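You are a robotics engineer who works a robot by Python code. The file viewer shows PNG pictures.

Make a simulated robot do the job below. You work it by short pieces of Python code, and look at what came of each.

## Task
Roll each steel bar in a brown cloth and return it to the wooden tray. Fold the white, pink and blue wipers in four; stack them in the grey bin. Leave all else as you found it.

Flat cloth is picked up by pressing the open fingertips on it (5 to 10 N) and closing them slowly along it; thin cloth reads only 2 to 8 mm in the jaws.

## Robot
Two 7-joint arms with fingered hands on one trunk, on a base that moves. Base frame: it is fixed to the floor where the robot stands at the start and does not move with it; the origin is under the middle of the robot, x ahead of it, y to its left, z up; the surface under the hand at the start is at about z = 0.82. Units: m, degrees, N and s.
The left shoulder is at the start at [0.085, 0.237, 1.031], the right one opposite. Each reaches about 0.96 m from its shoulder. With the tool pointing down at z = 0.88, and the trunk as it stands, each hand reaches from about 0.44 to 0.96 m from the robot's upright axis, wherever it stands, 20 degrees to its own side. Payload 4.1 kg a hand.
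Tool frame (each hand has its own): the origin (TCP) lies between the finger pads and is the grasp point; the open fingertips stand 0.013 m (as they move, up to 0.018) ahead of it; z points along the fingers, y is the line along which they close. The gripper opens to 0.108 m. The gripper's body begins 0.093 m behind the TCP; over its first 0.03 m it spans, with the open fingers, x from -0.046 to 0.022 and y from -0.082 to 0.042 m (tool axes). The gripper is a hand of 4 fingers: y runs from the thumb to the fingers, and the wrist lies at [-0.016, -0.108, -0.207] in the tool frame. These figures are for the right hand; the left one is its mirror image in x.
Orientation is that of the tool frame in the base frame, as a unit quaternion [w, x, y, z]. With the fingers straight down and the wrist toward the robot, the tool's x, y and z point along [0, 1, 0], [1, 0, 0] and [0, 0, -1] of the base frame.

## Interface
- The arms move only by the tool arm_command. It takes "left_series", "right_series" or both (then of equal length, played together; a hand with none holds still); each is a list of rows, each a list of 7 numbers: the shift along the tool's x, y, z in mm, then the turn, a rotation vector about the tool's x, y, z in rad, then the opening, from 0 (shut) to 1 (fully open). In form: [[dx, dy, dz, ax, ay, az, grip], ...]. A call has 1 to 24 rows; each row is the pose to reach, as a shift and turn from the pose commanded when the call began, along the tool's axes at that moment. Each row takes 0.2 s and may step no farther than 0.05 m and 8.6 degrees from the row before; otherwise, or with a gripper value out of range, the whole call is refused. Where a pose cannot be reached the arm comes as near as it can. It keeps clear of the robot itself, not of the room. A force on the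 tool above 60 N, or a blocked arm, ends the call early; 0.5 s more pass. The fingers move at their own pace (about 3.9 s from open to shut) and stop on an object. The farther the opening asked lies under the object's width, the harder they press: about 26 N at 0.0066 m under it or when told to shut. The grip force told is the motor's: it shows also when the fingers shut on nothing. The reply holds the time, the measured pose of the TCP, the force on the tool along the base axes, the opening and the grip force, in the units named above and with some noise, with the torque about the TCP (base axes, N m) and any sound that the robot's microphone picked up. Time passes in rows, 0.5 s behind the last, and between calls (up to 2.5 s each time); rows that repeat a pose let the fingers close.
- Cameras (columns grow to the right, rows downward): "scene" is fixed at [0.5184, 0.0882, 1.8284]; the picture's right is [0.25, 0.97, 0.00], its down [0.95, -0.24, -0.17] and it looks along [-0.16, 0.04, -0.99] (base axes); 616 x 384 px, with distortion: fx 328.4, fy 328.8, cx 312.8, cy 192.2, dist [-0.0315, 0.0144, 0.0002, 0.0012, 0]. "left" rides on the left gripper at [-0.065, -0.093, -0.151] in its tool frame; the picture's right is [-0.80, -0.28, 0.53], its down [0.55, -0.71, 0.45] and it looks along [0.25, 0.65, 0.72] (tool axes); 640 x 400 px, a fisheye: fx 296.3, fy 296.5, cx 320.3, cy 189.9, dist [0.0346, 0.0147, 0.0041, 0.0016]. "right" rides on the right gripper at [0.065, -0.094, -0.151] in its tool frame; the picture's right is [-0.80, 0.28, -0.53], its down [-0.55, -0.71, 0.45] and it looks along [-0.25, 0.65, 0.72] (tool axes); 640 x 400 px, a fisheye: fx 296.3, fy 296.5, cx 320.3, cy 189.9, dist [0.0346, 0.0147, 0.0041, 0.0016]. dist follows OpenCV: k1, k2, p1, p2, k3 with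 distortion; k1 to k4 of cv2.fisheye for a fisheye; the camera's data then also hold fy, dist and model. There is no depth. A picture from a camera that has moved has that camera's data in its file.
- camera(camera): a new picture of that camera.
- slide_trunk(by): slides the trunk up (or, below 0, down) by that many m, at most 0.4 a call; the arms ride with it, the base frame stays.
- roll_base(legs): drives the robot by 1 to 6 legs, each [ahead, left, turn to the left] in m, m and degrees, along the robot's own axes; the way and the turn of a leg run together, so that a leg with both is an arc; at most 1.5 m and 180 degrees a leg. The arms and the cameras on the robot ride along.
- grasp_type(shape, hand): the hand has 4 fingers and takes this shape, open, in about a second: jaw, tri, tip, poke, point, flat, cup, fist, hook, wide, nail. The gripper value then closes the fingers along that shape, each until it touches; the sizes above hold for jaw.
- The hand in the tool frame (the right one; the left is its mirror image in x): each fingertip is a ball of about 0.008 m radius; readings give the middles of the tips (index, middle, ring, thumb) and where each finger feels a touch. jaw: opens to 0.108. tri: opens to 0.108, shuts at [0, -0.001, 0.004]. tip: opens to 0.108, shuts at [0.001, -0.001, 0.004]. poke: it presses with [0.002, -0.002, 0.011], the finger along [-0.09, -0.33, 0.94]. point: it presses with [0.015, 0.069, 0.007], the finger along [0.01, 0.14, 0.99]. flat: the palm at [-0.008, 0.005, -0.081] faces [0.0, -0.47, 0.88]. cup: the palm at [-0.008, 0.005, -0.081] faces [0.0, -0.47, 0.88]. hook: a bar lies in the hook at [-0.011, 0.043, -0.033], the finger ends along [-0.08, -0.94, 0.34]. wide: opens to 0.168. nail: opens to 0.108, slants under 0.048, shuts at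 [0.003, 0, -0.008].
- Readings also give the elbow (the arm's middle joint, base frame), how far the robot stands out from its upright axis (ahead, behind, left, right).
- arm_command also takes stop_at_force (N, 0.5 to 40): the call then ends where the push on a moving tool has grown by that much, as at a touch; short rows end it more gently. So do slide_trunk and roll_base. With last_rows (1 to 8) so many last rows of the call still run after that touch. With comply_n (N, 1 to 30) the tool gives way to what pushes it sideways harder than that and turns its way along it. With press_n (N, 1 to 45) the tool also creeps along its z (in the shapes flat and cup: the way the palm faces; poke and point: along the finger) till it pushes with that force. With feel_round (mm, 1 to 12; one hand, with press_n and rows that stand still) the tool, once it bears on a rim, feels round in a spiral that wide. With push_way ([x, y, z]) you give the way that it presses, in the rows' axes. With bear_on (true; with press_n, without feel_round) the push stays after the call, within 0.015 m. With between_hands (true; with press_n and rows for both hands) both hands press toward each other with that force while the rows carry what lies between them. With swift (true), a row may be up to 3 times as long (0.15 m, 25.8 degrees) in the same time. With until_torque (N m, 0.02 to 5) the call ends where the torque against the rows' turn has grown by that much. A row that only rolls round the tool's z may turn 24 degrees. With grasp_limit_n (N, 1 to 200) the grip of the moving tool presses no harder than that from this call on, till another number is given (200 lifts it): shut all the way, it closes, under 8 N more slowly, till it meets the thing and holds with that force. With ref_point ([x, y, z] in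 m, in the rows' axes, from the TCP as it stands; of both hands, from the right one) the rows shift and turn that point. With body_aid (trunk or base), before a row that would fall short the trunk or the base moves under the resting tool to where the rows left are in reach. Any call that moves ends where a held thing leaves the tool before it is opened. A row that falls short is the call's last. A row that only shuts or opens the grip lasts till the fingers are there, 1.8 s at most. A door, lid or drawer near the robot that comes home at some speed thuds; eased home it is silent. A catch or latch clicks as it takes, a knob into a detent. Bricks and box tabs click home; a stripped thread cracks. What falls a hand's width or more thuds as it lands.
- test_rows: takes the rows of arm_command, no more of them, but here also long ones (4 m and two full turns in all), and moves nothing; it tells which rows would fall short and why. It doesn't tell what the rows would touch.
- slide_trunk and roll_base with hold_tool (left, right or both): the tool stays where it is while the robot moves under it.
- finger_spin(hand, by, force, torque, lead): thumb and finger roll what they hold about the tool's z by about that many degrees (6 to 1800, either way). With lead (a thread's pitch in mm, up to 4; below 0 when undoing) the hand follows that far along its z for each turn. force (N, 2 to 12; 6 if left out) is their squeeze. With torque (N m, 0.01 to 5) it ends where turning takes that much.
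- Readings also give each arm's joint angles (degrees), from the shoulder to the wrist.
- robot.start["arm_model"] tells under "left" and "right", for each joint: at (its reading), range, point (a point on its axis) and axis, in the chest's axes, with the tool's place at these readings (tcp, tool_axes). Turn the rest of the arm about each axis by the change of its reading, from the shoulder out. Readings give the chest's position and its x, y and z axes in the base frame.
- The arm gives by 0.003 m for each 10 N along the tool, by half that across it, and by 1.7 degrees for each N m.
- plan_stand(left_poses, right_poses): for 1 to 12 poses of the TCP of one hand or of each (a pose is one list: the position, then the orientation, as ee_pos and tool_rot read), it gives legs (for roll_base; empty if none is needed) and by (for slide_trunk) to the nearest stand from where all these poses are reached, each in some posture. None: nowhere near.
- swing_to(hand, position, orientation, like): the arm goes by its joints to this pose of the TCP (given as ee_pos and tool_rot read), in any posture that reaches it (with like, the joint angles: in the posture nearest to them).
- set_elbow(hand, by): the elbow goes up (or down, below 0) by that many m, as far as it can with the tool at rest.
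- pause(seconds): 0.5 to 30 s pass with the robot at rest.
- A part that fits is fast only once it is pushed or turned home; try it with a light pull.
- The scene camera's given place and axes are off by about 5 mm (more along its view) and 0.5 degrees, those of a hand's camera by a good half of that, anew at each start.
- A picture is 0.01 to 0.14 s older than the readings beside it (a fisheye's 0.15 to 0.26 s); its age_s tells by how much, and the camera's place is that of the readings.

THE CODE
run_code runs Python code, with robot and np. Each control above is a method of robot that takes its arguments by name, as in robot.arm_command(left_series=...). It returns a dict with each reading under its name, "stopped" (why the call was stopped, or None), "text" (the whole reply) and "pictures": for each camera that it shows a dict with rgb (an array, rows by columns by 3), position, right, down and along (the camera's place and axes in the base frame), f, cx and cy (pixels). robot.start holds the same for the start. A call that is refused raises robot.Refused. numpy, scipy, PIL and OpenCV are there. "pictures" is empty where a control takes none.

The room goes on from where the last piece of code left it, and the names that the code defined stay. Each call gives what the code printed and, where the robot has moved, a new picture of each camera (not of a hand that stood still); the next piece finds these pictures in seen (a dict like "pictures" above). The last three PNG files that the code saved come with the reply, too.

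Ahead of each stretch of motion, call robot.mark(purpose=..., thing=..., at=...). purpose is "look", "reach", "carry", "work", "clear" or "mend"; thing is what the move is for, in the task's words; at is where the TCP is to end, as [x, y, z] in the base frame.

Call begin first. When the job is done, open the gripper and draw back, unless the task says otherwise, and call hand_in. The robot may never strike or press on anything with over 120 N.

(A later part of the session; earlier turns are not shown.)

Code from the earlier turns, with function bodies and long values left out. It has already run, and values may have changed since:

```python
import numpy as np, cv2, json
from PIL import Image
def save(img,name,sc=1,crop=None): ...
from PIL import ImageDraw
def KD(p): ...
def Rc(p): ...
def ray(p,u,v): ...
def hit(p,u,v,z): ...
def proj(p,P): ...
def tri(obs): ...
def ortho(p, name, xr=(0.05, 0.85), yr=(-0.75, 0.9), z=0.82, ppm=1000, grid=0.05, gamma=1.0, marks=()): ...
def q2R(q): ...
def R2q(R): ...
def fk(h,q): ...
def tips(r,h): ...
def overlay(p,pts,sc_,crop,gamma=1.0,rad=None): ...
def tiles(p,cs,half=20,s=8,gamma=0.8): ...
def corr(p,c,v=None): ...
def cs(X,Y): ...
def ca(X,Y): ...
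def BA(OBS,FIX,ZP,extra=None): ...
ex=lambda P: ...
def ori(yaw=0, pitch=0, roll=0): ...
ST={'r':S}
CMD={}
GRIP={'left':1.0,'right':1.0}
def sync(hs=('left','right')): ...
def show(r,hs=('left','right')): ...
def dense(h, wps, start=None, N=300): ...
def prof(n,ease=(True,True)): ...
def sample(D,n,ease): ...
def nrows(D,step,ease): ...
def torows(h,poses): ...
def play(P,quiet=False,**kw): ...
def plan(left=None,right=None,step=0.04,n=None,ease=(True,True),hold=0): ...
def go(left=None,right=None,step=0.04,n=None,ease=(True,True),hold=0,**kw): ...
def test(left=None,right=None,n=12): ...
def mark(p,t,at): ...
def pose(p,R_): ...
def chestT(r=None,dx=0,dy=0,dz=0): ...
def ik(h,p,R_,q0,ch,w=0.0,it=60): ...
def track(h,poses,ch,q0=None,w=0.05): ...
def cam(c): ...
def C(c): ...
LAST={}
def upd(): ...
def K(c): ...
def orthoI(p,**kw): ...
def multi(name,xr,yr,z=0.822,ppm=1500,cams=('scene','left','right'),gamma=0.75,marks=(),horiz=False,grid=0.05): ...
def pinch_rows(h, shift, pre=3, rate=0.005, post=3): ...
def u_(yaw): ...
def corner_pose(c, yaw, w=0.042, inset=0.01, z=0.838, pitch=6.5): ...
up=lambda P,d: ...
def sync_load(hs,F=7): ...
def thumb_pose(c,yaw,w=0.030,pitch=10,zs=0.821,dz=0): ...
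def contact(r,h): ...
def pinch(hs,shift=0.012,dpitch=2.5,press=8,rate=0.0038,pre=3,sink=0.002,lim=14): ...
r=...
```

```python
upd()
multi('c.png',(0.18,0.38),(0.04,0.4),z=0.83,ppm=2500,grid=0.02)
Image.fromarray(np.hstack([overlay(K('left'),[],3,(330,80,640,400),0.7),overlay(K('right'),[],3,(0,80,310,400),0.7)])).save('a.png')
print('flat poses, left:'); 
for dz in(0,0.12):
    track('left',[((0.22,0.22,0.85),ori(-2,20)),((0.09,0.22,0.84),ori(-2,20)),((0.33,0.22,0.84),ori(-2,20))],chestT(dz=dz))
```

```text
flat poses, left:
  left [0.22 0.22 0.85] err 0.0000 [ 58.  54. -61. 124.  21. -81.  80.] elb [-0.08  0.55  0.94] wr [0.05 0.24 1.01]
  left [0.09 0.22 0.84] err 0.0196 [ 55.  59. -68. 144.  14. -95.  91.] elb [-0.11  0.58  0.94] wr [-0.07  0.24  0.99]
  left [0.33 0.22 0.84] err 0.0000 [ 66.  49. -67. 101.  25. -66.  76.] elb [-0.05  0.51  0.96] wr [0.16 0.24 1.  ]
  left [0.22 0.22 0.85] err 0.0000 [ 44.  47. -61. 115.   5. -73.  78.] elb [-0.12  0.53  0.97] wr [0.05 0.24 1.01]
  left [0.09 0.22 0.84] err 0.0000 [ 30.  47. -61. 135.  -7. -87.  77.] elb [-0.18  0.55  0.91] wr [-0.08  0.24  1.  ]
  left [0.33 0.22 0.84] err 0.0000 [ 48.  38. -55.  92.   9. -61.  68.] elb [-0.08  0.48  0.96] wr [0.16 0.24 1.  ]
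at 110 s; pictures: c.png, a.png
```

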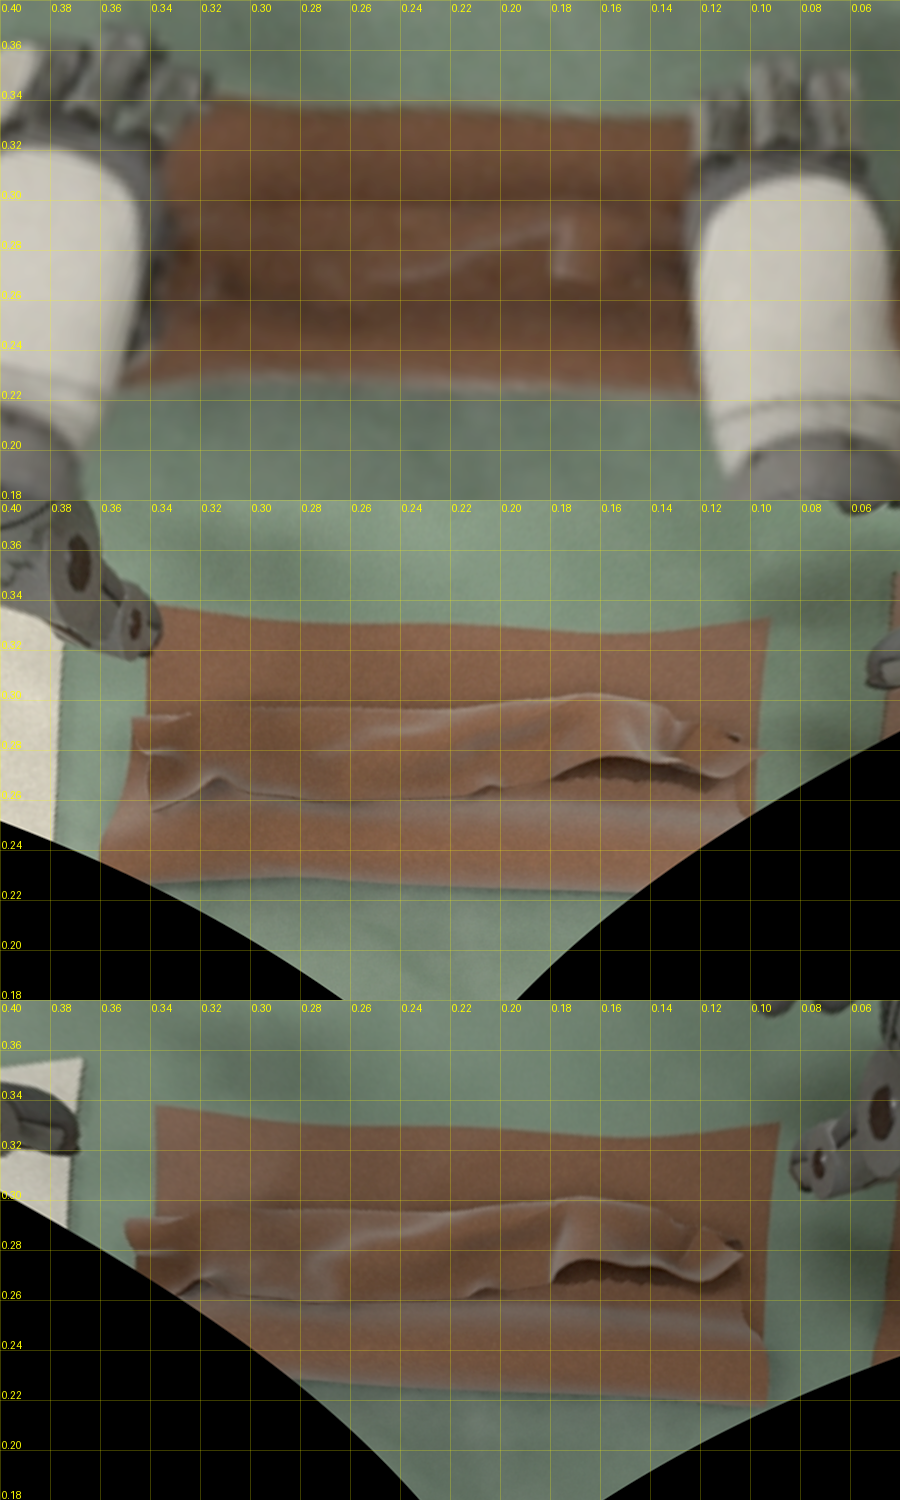

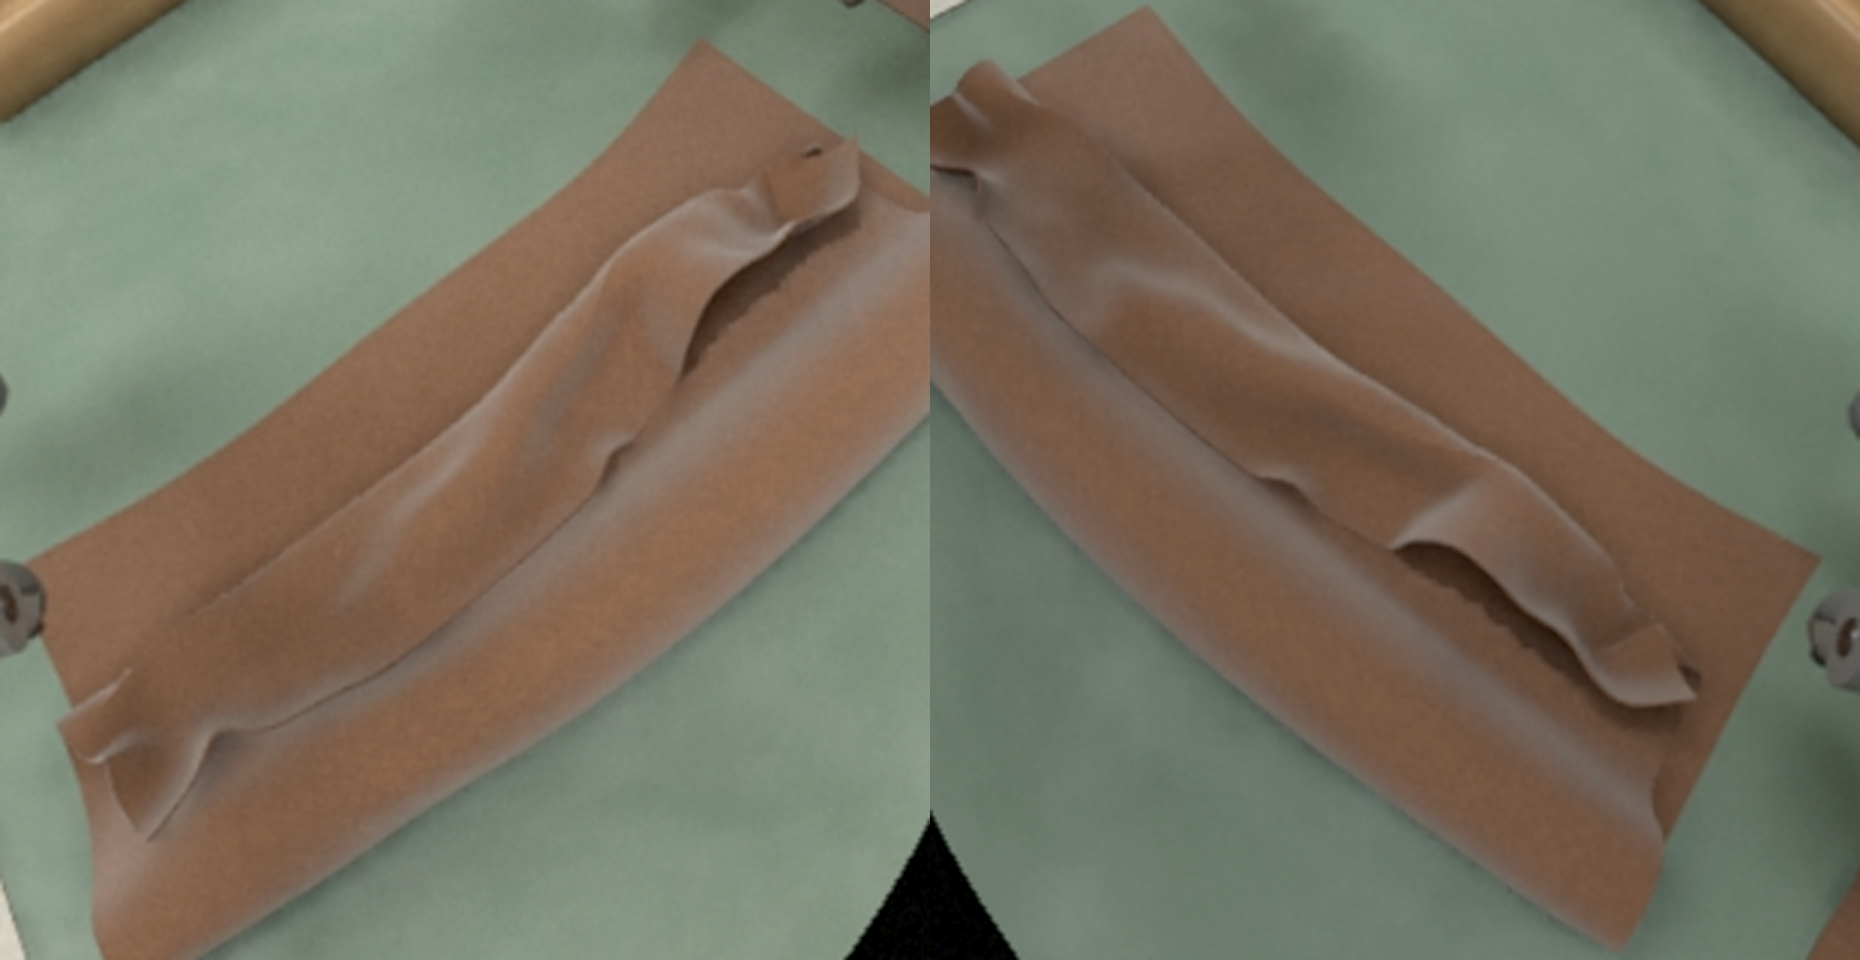

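```python
mark('reach','steel bar in brown cloth',(0.19,0.215,0.83))
r=robot.slide_trunk(by=0.11,hold_tool='both');ST['r']=r;sync();show(r)
r=robot.grasp_type(shape='flat',hand='left');ST['r']=r;sync();show(r,['left']);print(r['left_fingertips']);GRIP['left']=1.0
wl=[((0.24,0.25,0.865),ori(-2.5,14)),((0.185,0.216,0.835),ori(-2.5,21))]; wr=[((0.20,0.0,0.885),ori(8,4))]
t=test(left=wl,right=wr)
```

```text
t 112.7 stopped: None | base [-0.4643, 0.0669, -0.4] chest z 1.1348
  left [0.3248, 0.323, 0.8844] yaw/pitch/roll [-5.9  4.2 -0.3] F [2.1, 0.4, 1.4] T [-0.11, 0.39, -0.07] w 0.0336 gf 0.1 elb [-0.085, 0.538, 1.039] q [55.9, 51.2, -52.0, 93.1, 44.4, -64.2, 48.3]
  right [0.3148, 0.0979, 0.8834] yaw/pitch/roll [ 3.8  3.9 -0.3] F [0.0, -0.9, -1.4] T [0.25, 0.02, 0.26] w 0.034 gf 0.1 elb [0.008, -0.201, 1.14] q [85.2, 25.8, -74.4, 63.1, -125.3, 62.3, -121.5]
t 113.6 stopped: None | base [-0.4643, 0.0669, -0.4] chest z 1.1348
  left [0.3249, 0.323, 0.8852] yaw/pitch/roll [-5.9  4.1 -0.2] F [2.0, 0.4, 1.5] T [-0.11, 0.36, -0.06] w 0.1037 gf 0.1 elb [-0.085, 0.538, 1.04] q [55.9, 51.3, -52.0, 93.1, 44.4, -64.2, 48.3]
[[-0.0119, 0.1012, -0.0238], [0.0112, 0.1084, -0.0148], [0.0353, 0.1018, -0.0218], [-0.0138, 0.0509, -0.0279]]
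every row is in reach
left fingertips at the last pose, as now bent (base frame): [[0.272, 0.2, 0.893], [0.282, 0.223, 0.887], [0.274, 0.247, 0.892], [0.223, 0.2, 0.879]]
right fingertips at the last pose, as now bent (base frame): [[0.223, 0.013, 0.883], [0.225, -0.006, 0.883], [0.228, -0.023, 0.887], [0.174, -0.005, 0.88]]
at 114 s; pictures: scene, left
```

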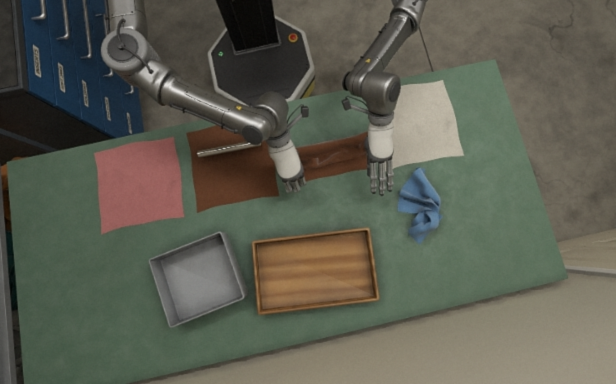

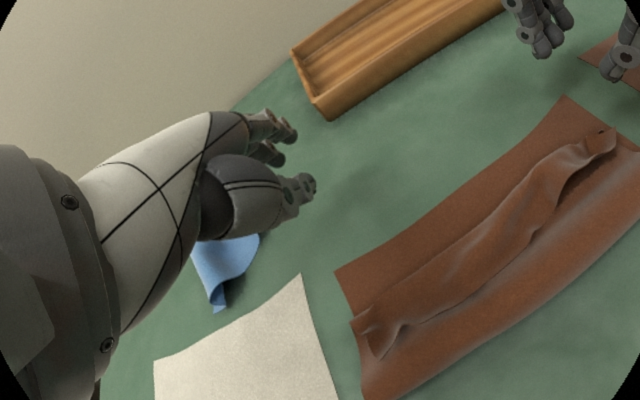

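```python
wl=[((0.24,0.25,0.855),ori(-2.5,14)),((0.175,0.214,0.825),ori(-2.5,21))]; wr=[((0.22,0.02,0.875),ori(15,4))]
r=go(left=wl,right=wr,step=0.035)
print(tips(r,'left'))
```

```text
t 116.3 stopped: None | base [-0.4643, 0.0669, -0.4] chest z 1.1331
  left [0.1752, 0.2133, 0.8252] yaw/pitch/roll [-2.  21.   0.1] F [-0.4, 1.4, 0.5] T [-0.08, 0.13, -0.02] w 0.1037 gf 0.1 elb [-0.154, 0.531, 0.919] q [36.1, 44.5, -58.6, 121.0, -2.4, -77.3, 76.0]
  right [0.2191, 0.0203, 0.8752] yaw/pitch/roll [14.6  4.4 -0.1] F [-0.6, 0.6, -1.0] T [0.09, -0.12, -0.26] w 0.034 gf 0.1 elb [-0.026, -0.327, 1.146] q [80.5, 44.8, -76.0, 93.3, -126.1, 59.6, -119.4]
  * left joints allow a turn about the tool's z of [90.0, -80.0]
  * right joints allow a turn about the tool's z of [190.0, -30.0]
[[0.26259392 0.1969091  0.88660302]
 [0.27371742 0.2209322  0.88028092]
 [0.26450796 0.24537205 0.8861792 ]
 [0.21378097 0.1977681  0.87256421]]
at 116 s; pictures: scene, right, left
```

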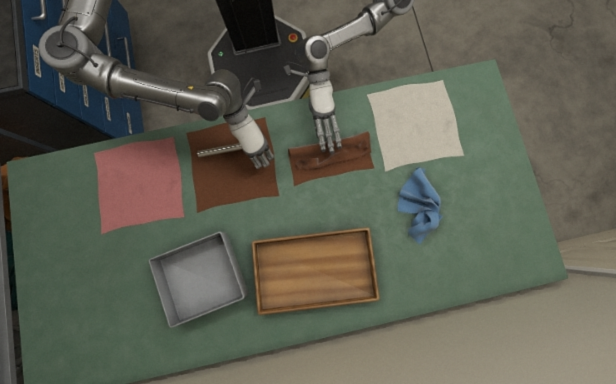

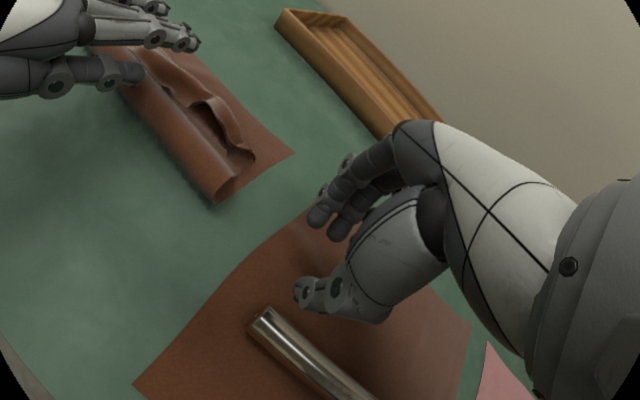

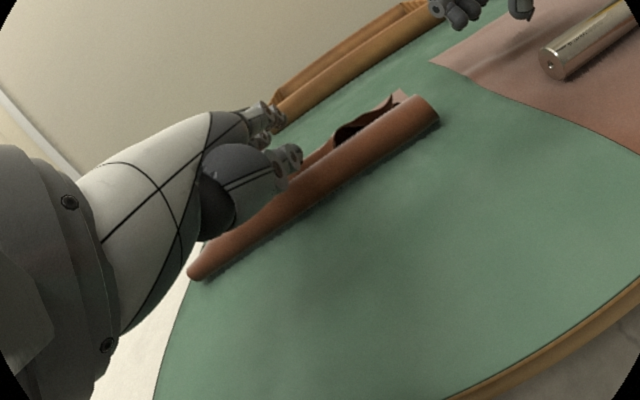

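```python
upd()
def side(p,y,xr,zr,ppm=4000,marks=(),gamma=0.6,grid=0.02):
    W=int((xr[1]-xr[0])*ppm);H=int((zr[1]-zr[0])*ppm)
    Z,X=np.meshgrid(zr[1]-(np.arange(H)+.5)/ppm,xr[0]+(np.arange(W)+.5)/ppm,indexing='ij')
    uv=proj(p,np.stack([X.ravel(),np.full(X.size,y),Z.ravel()],1)).astype(np.float32)
    im=cv2.remap(p['rgb'],uv[:,0].reshape(H,W),uv[:,1].reshape(H,W),cv2.INTER_CUBIC)
    I=Image.fromarray((255*(im/255.)**gamma).astype(np.uint8));d=ImageDraw.Draw(I,'RGBA')
    for x in np.arange(np.ceil(xr[0]/grid)*grid,xr[1],grid):
        c=(x-xr[0])*ppm; d.line([(c,0),(c,H)],fill=(255,255,0,60)); d.text((c+2,2),'%.2f'%x,fill=(255,255,0,255))
    for z in np.arange(np.ceil(zr[0]/grid)*grid,zr[1],grid):
        c=(zr[1]-z)*ppm; d.line([(0,c),(W,c)],fill=(255,255,0,60)); d.text((2,c-11),'%.2f'%z,fill=(255,255,0,255))
    for m in marks:
        c=(m[0]-xr[0])*ppm;rr=(zr[1]-m[2])*ppm;q=0.008*ppm; d.ellipse([c-q,rr-q,c+q,rr+q],outline=(255,0,0,255))
    return np.array(I)
Image.fromarray(side(K('right'),0.197,(0.06,0.32),(0.81,0.95),marks=tips(r,'left')[[0,3]])).save('a.png')
Image.fromarray(overlay(K('right'),[],4,(0,0,320,230),0.6)).save('b.png')
```

```text
at 116 s; pictures: a.png, b.png
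```

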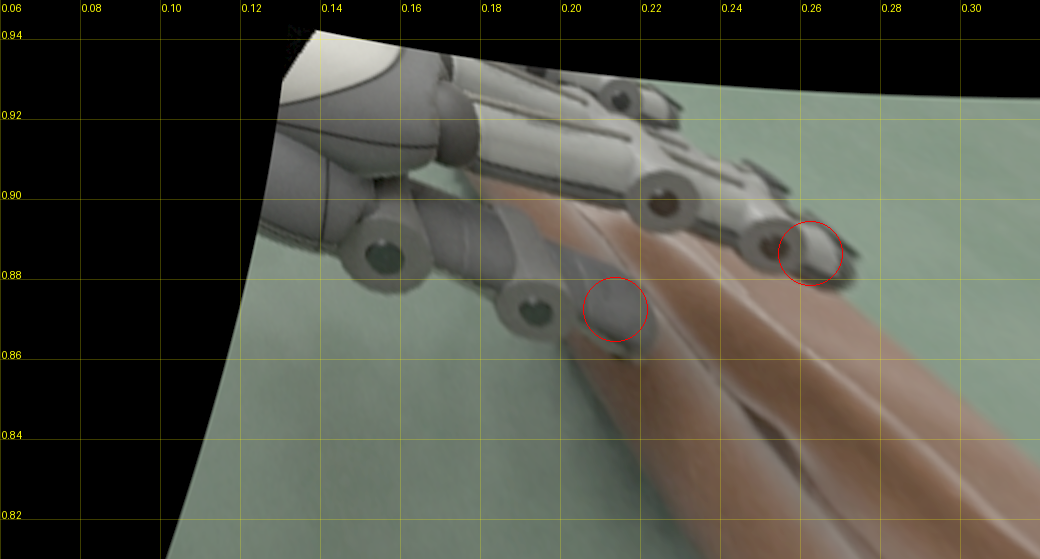

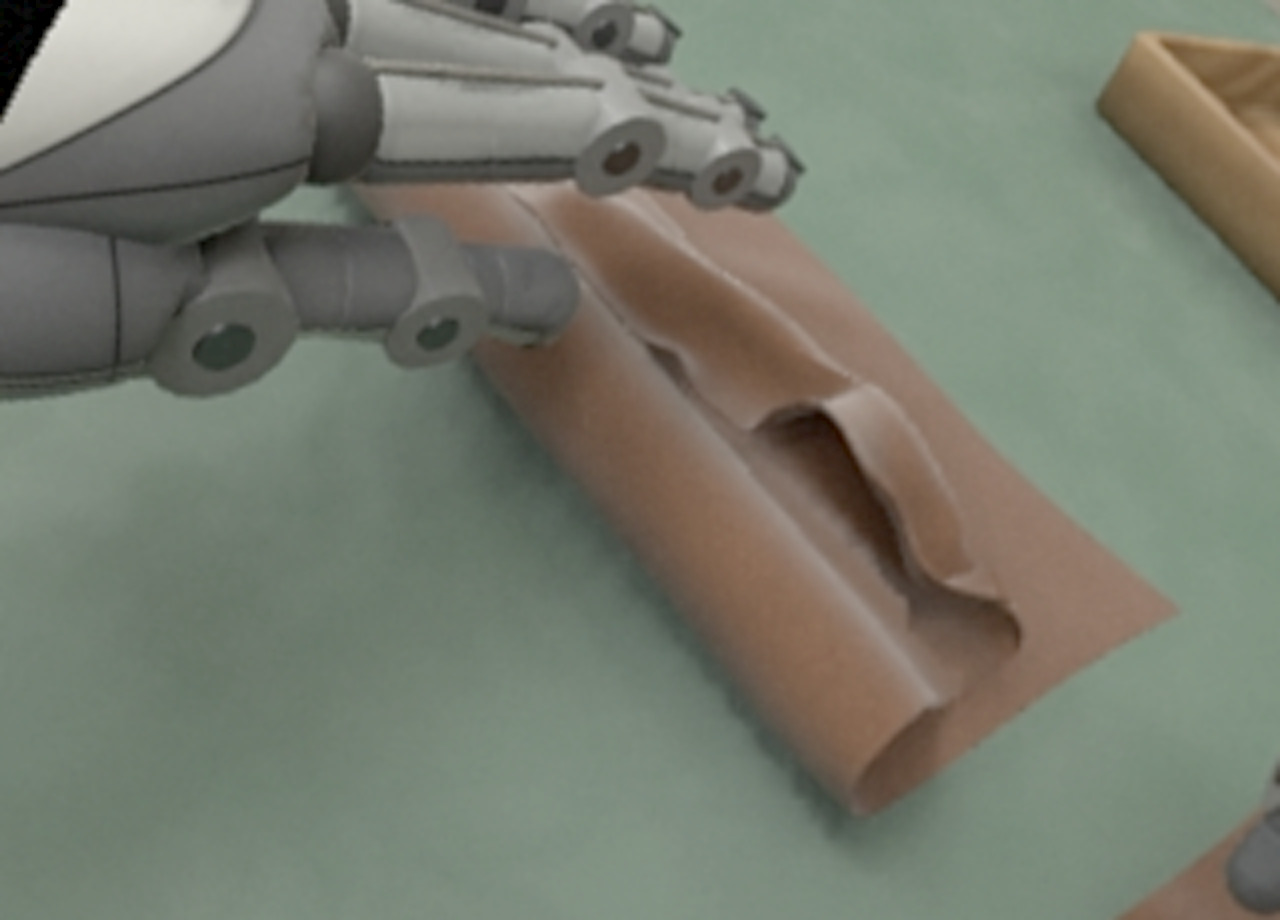

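```python
sync()
TH=np.array([-0.0138,0.0509,-0.0279])
def roll_pose(xb,yb,a,top=0.847,yaw=-2.5,pitch=33,h='left'):
    # thumb's underside on the bar's top line, 'a' behind the thumb tip
    R_=ori(yaw,pitch); th=TH*([1,1,1] if h=='left' else [-1,1,1])
    tip=np.array([xb,yb,top+0.010-a*np.tan(np.radians(38.5-pitch))])+u_(yaw)*a
    return tip-R_@th,R_,1.0
p0=roll_pose(0.241,0.225,0.047)
print(p0[0])
t=test(left=[up(p0,0.02),p0,roll_pose(0.204,0.226,0.01),roll_pose(0.29,0.223,0.096)])
track('left',[p0[:2],roll_pose(0.204,0.226,0.01)[:2],roll_pose(0.29,0.223,0.096)[:2]],chestT(),w=0)
mark('reach','steel bar in brown cloth',p0[0])
r=go(left=[up(p0,0.022),up(p0,0.008)],step=0.025)
```

```text
[0.26109048 0.23793598 0.80135338]
every row is in reach
left fingertips at the last pose, as now bent (base frame): [[0.432, 0.217, 0.875], [0.444, 0.24, 0.871], [0.435, 0.265, 0.876], [0.387, 0.218, 0.851]]
  left [0.261 0.238 0.801] err 0.0000 [ 34.  42. -57. 102. -18. -57.  82.] elb [-0.15  0.52  0.9 ] wr [0.06 0.26 0.92]
  left [0.187 0.241 0.805] err 0.0000 [ 28.  46. -58. 115. -22. -64.  82.] elb [-0.2   0.55  0.89] wr [-0.02  0.27  0.92]
  left [0.359 0.234 0.797] err 0.0000 [ 43.  36. -57.  81. -14. -45.  82.] elb [-0.1   0.47  0.92] wr [0.16 0.26 0.91]
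t 118.0 stopped: None | base [-0.4643, 0.0669, -0.4] chest z 1.1334
  left [0.2617, 0.2377, 0.8088] yaw/pitch/roll [-2.4 33.2  0.1] F [0.6, -1.4, 0.8] T [0.12, 0.12, 0.23] w 0.1037 gf 0.1 elb [-0.157, 0.523, 0.908] q [34.9, 42.6, -57.0, 102.8, -17.5, -57.2, 82.2]
  * left joints allow a turn about the tool's z of [350.0, -150.0]
at 118 s; pictures: scene, left
```

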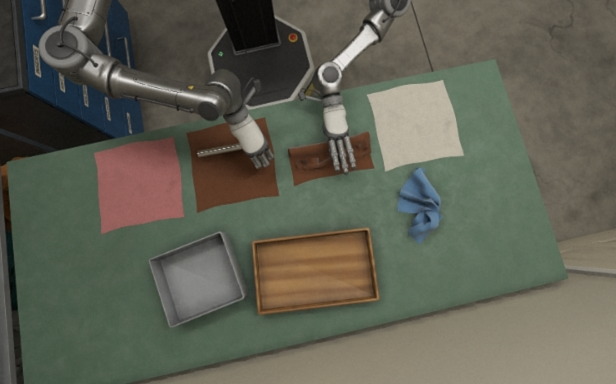

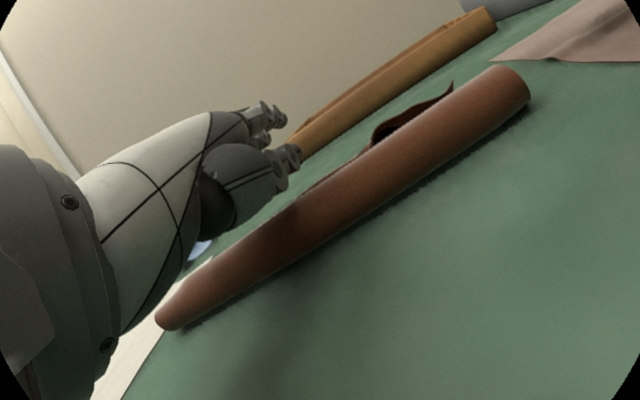

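```python
def pushdown(h): return [float(x) for x in CMD[h][1].T@np.array([0,0,-1.])]
sync()
mark('work','steel bar in brown cloth',roll_pose(0.206,0.226,0.012)[0])
r=go(left=[up(p0,-0.006)],step=0.004,ease=(False,False),stop_at_force=5)
dz=r['left_ee_pos'][2]-p0[0][2]; print('dz',dz)
if r['stopped']:
    sync(['left'])
    r=go(left=[up(roll_pose(0.206,0.226,0.012),dz)],n=10,press_n=4,push_way=pushdown('left')); sync_load(['left'],4)
R5=cam('right');LAST['right']=R5
Image.fromarray(overlay(K('right'),[],4,(0,0,320,260),0.6)).save('b.png')
```

```text
t 119.1 stopped: None | base [-0.4642, 0.0669, -0.4] chest z 1.1334
  left [0.261, 0.2378, 0.796] yaw/pitch/roll [-2.9 33.1  0.1] F [0.6, -0.9, 2.2] T [0.09, 0.17, 0.16] w 0.1037 gf 0.1 elb [-0.162, 0.521, 0.902] q [33.9, 42.0, -57.0, 101.3, -18.8, -55.5, 82.8]
  * left joints allow a turn about the tool's z of [350.0, -170.0]
dz -0.005353379006773351
at 119 s; pictures: scene, left, b.png
```

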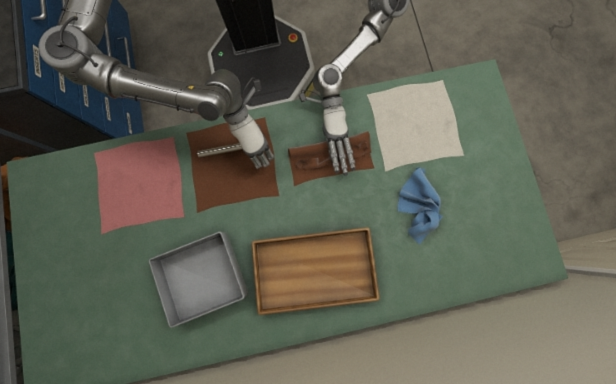

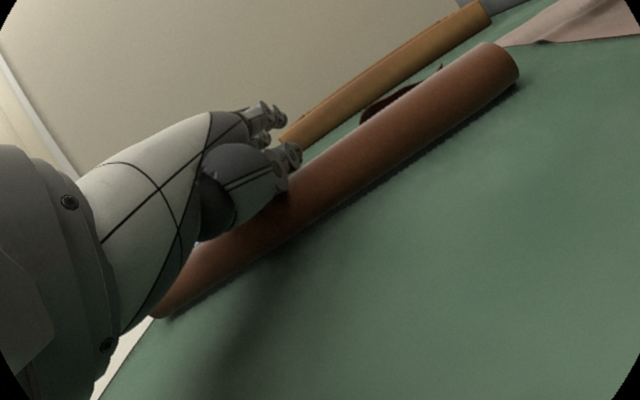

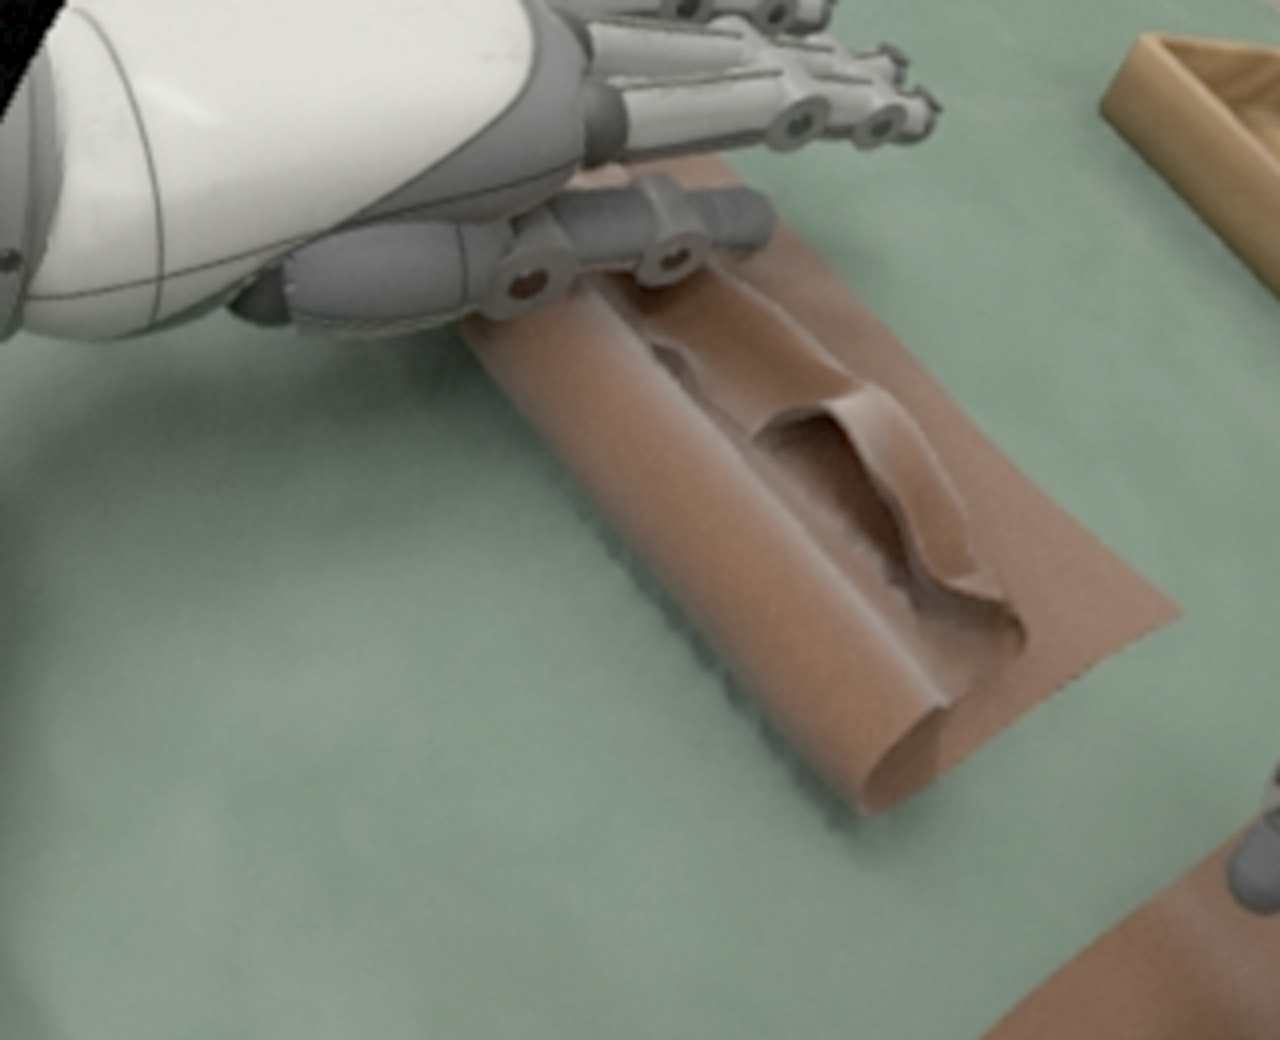

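```python
sync(['left'])
P=plan(left=[up(roll_pose(0.206,0.226,0.012),dz)],n=10)
P['left']=[(CMD['left'][0],CMD['left'][1],1.0)]*3+P['left']
r=play(P,press_n=5,push_way=pushdown('left')); sync_load(['left'],4)
print(r['left_fingertips'])
LAST['right']=cam('right')
Image.fromarray(overlay(K('right'),[],4,(0,0,320,260),0.6)).save('b.png')
```

```text
t 122.4 stopped: None | base [-0.4643, 0.0669, -0.4] chest z 1.1334
  left [0.1908, 0.24, 0.7966] yaw/pitch/roll [-2.5 32.9 -0.3] F [-0.6, -0.7, 6.2] T [0.07, 0.19, 0.2] w 0.1037 gf 0.0 elb [-0.204, 0.541, 0.887] q [26.6, 44.2, -56.4, 113.1, -22.6, -62.2, 81.7]
  * left_touch [None, None, None, [-0.0139, 0.0391, -0.0324]]
  * left joints allow a turn about the tool's z of [350.0, -120.0]
[[-0.0132, 0.1041, -0.0258], [0.0112, 0.1114, -0.0162], [0.0353, 0.1041, -0.0253], [-0.0152, 0.0546, -0.0317]]
at 123 s; pictures: scene, left, b.png
```

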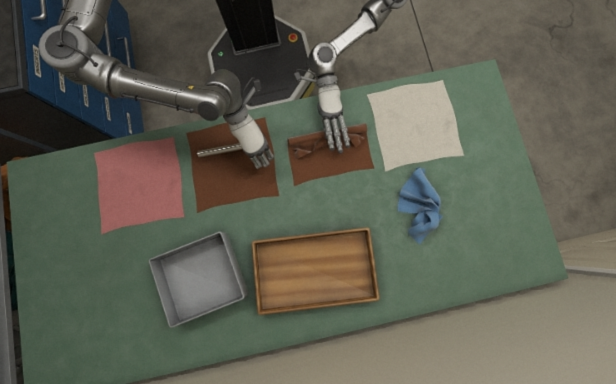

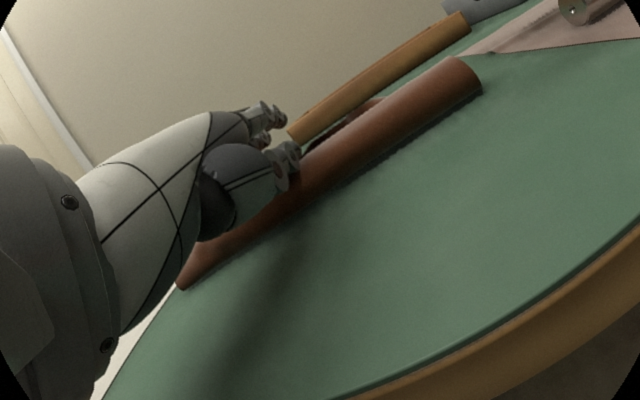

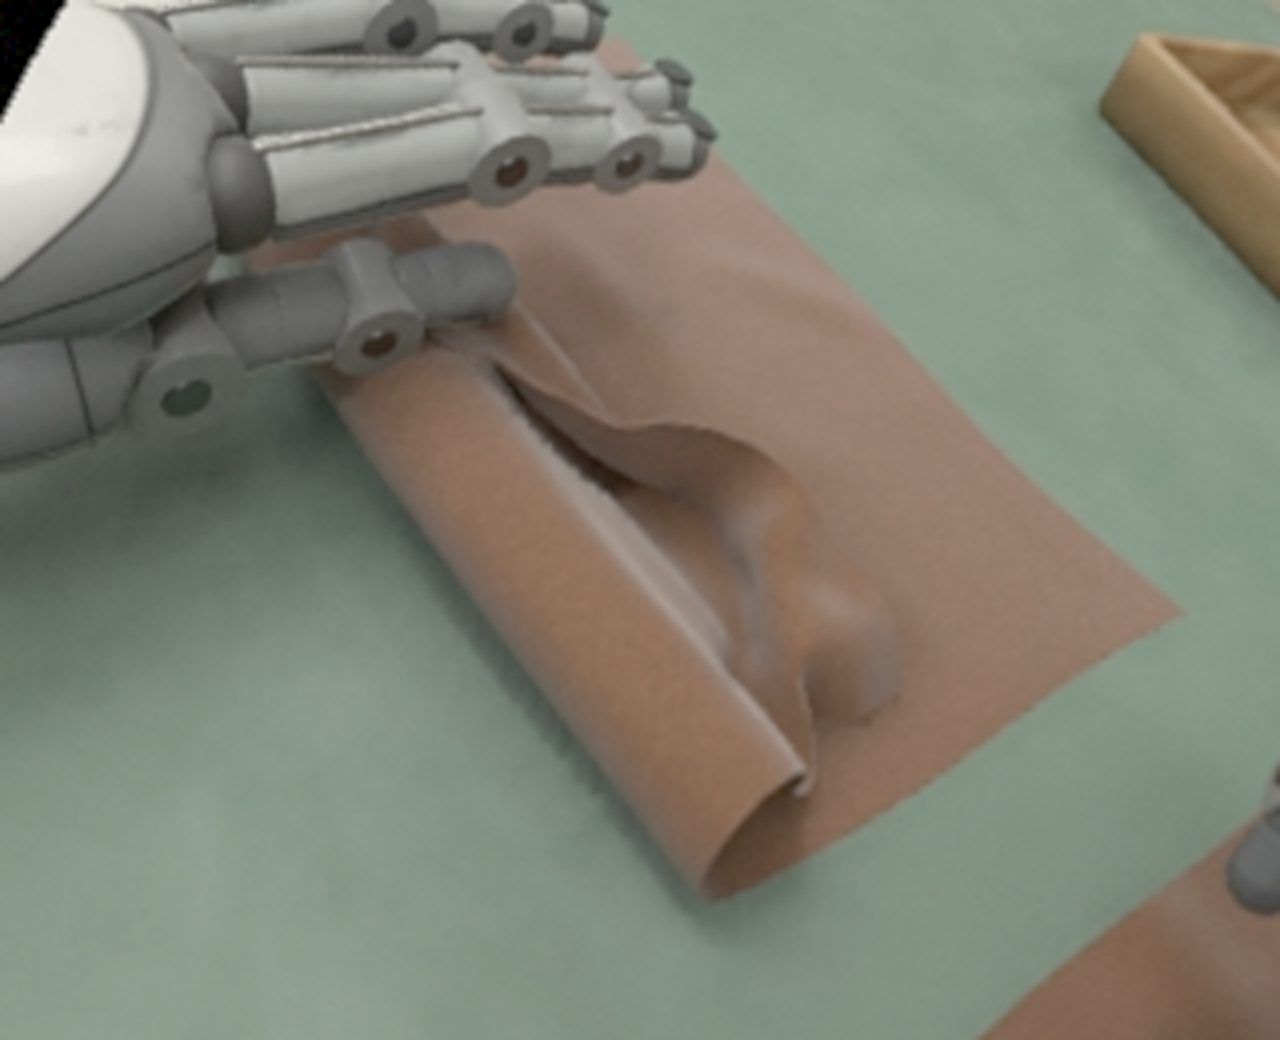

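```python
upd();LAST['right']=cam('right')
multi('c.png',(0.15,0.36),(0.04,0.4),z=0.835,ppm=2800,grid=0.02,cams=('scene','right'),gamma=0.55)
print(contact(r,'left'))
```

```text
[0.20545189 0.22570606 0.84510552]
at 123 s; pictures: c.png
```

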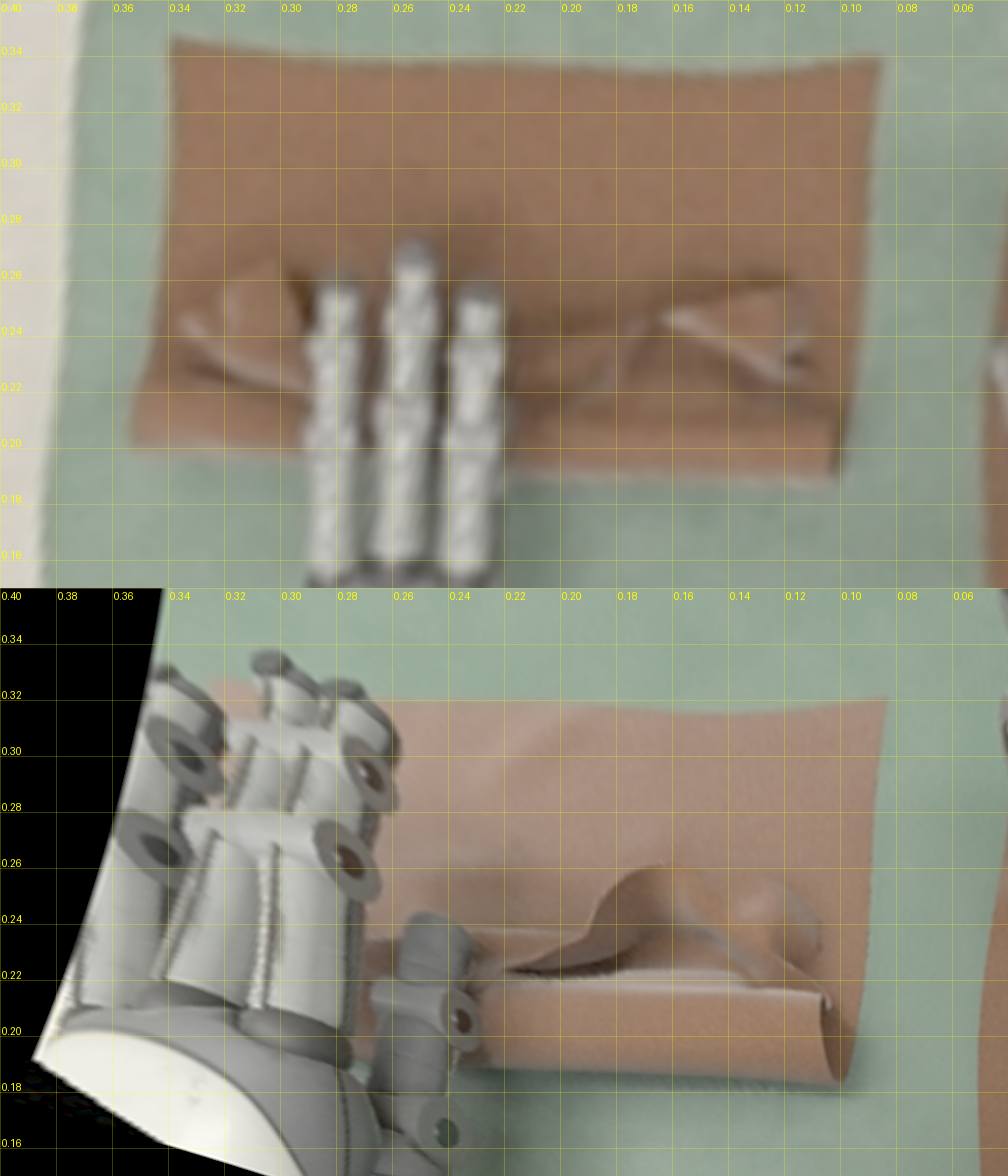

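```python
mark('work','steel bar in brown cloth',roll_pose(0.206,0.226,0.06)[0])
p=CMD['left'][0]
r=go(left=[(p+[0.001,0,0.011],),(p+[0.02,-0.001,0.011],),(roll_pose(0.206,0.226,0.062)[0]+[0,0,0.002],)],n=7)
LAST['right']=cam('right')
Image.fromarray(overlay(K('right'),[],4,(0,0,320,260),0.6)).save('b.png')
```

```text
t 124.6 stopped: None | base [-0.4643, 0.0669, -0.4] chest z 1.1338
  left [0.241, 0.2386, 0.8006] yaw/pitch/roll [-2.5 32.6 -0. ] F [-1.4, -0.6, 1.0] T [-0.03, 0.16, 0.2] w 0.1037 gf 0.1 elb [-0.173, 0.526, 0.897] q [31.8, 42.4, -55.8, 105.6, -18.5, -58.4, 80.8]
  * left joints allow a turn about the tool's z of [350.0, -140.0]
at 125 s; pictures: scene, left, b.png
```

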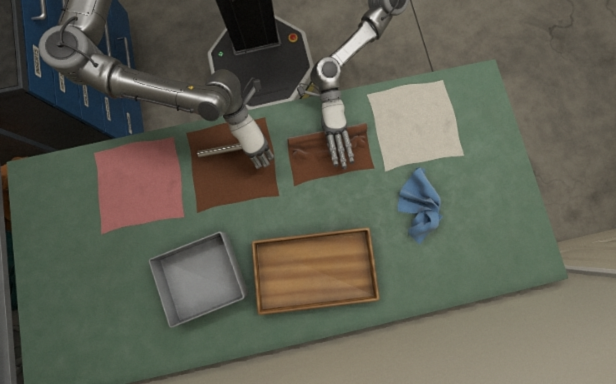

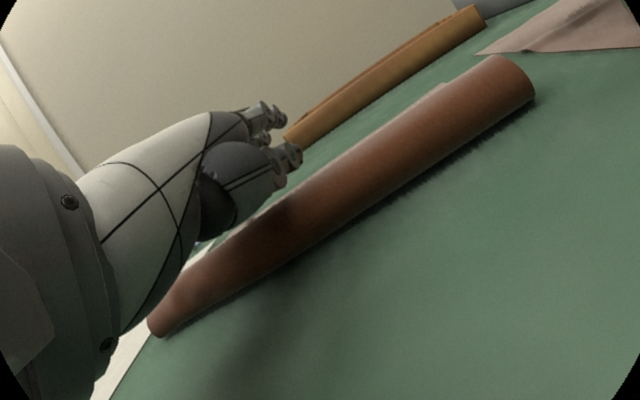

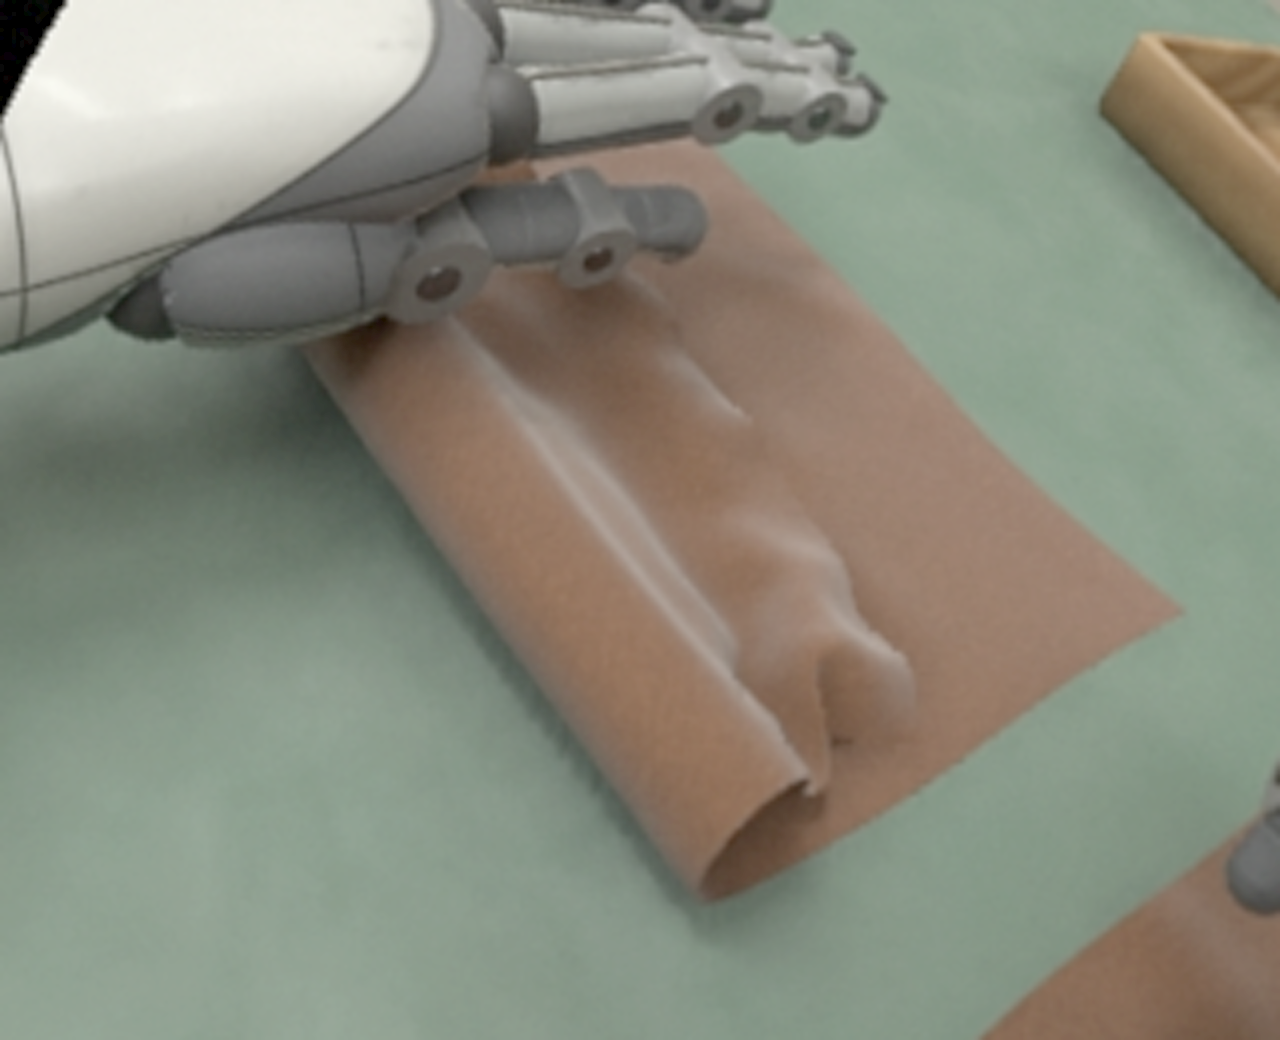

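```python
sync()
def stroke(x0,a0,x1,y,h='left',n=None,F=5,pre=4,yaw=-2.5,speed=0.009,top=0.847):
    e=roll_pose(x1,y-(x1-x0)*np.tan(np.radians(-yaw)),a0+(x1-x0),h=h,yaw=yaw,top=top); s=roll_pose(x0,y,a0,h=h,yaw=yaw,top=top)
    tgt=CMD[h][0]+(e[0]-s[0])
    P=plan(**{h:[(tgt,e[1],1.0)]},step=speed,n=n)
    P[h]=[(CMD[h][0],CMD[h][1],1.0)]*pre+P[h]
    r=play(P,press_n=F,push_way=pushdown(h)); sync_load([h],F-1); return r
t=test(left=[roll_pose(0.162,0.228,0.018)])
mark('work','steel bar in brown cloth',roll_pose(0.162,0.228,0.018)[0])
r=go(left=[(CMD['left'][0]-[0,0,0.004],)],n=1,quiet=True)
r=stroke(0.206,0.062,0.162,0.226,pre=3)
LAST['right']=cam('right')
Image.fromarray(overlay(K('right'),[],4,(0,0,320,280),0.6)).save('b.png')
```

```text
every row is in reach
left fingertips at the last pose, as now bent (base frame): [[0.226, 0.226, 0.883], [0.238, 0.25, 0.878], [0.228, 0.274, 0.883], [0.181, 0.227, 0.858]]
t 128.8 stopped: None | base [-0.4643, 0.0669, -0.4] chest z 1.1338
  left [0.1533, 0.2417, 0.7972] yaw/pitch/roll [-2.6 33.3 -0.3] F [-0.9, -0.3, 5.7] T [0.1, 0.11, 0.18] w 0.1037 gf 0.0 elb [-0.233, 0.548, 0.874] q [21.6, 44.5, -55.3, 118.5, -25.9, -64.1, 80.2]
  * left_touch [None, None, None, [-0.0134, 0.032, -0.0361]]
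  * left joints allow a turn about the tool's z of [350.0, -110.0]
at 129 s; pictures: scene, left, b.png
```

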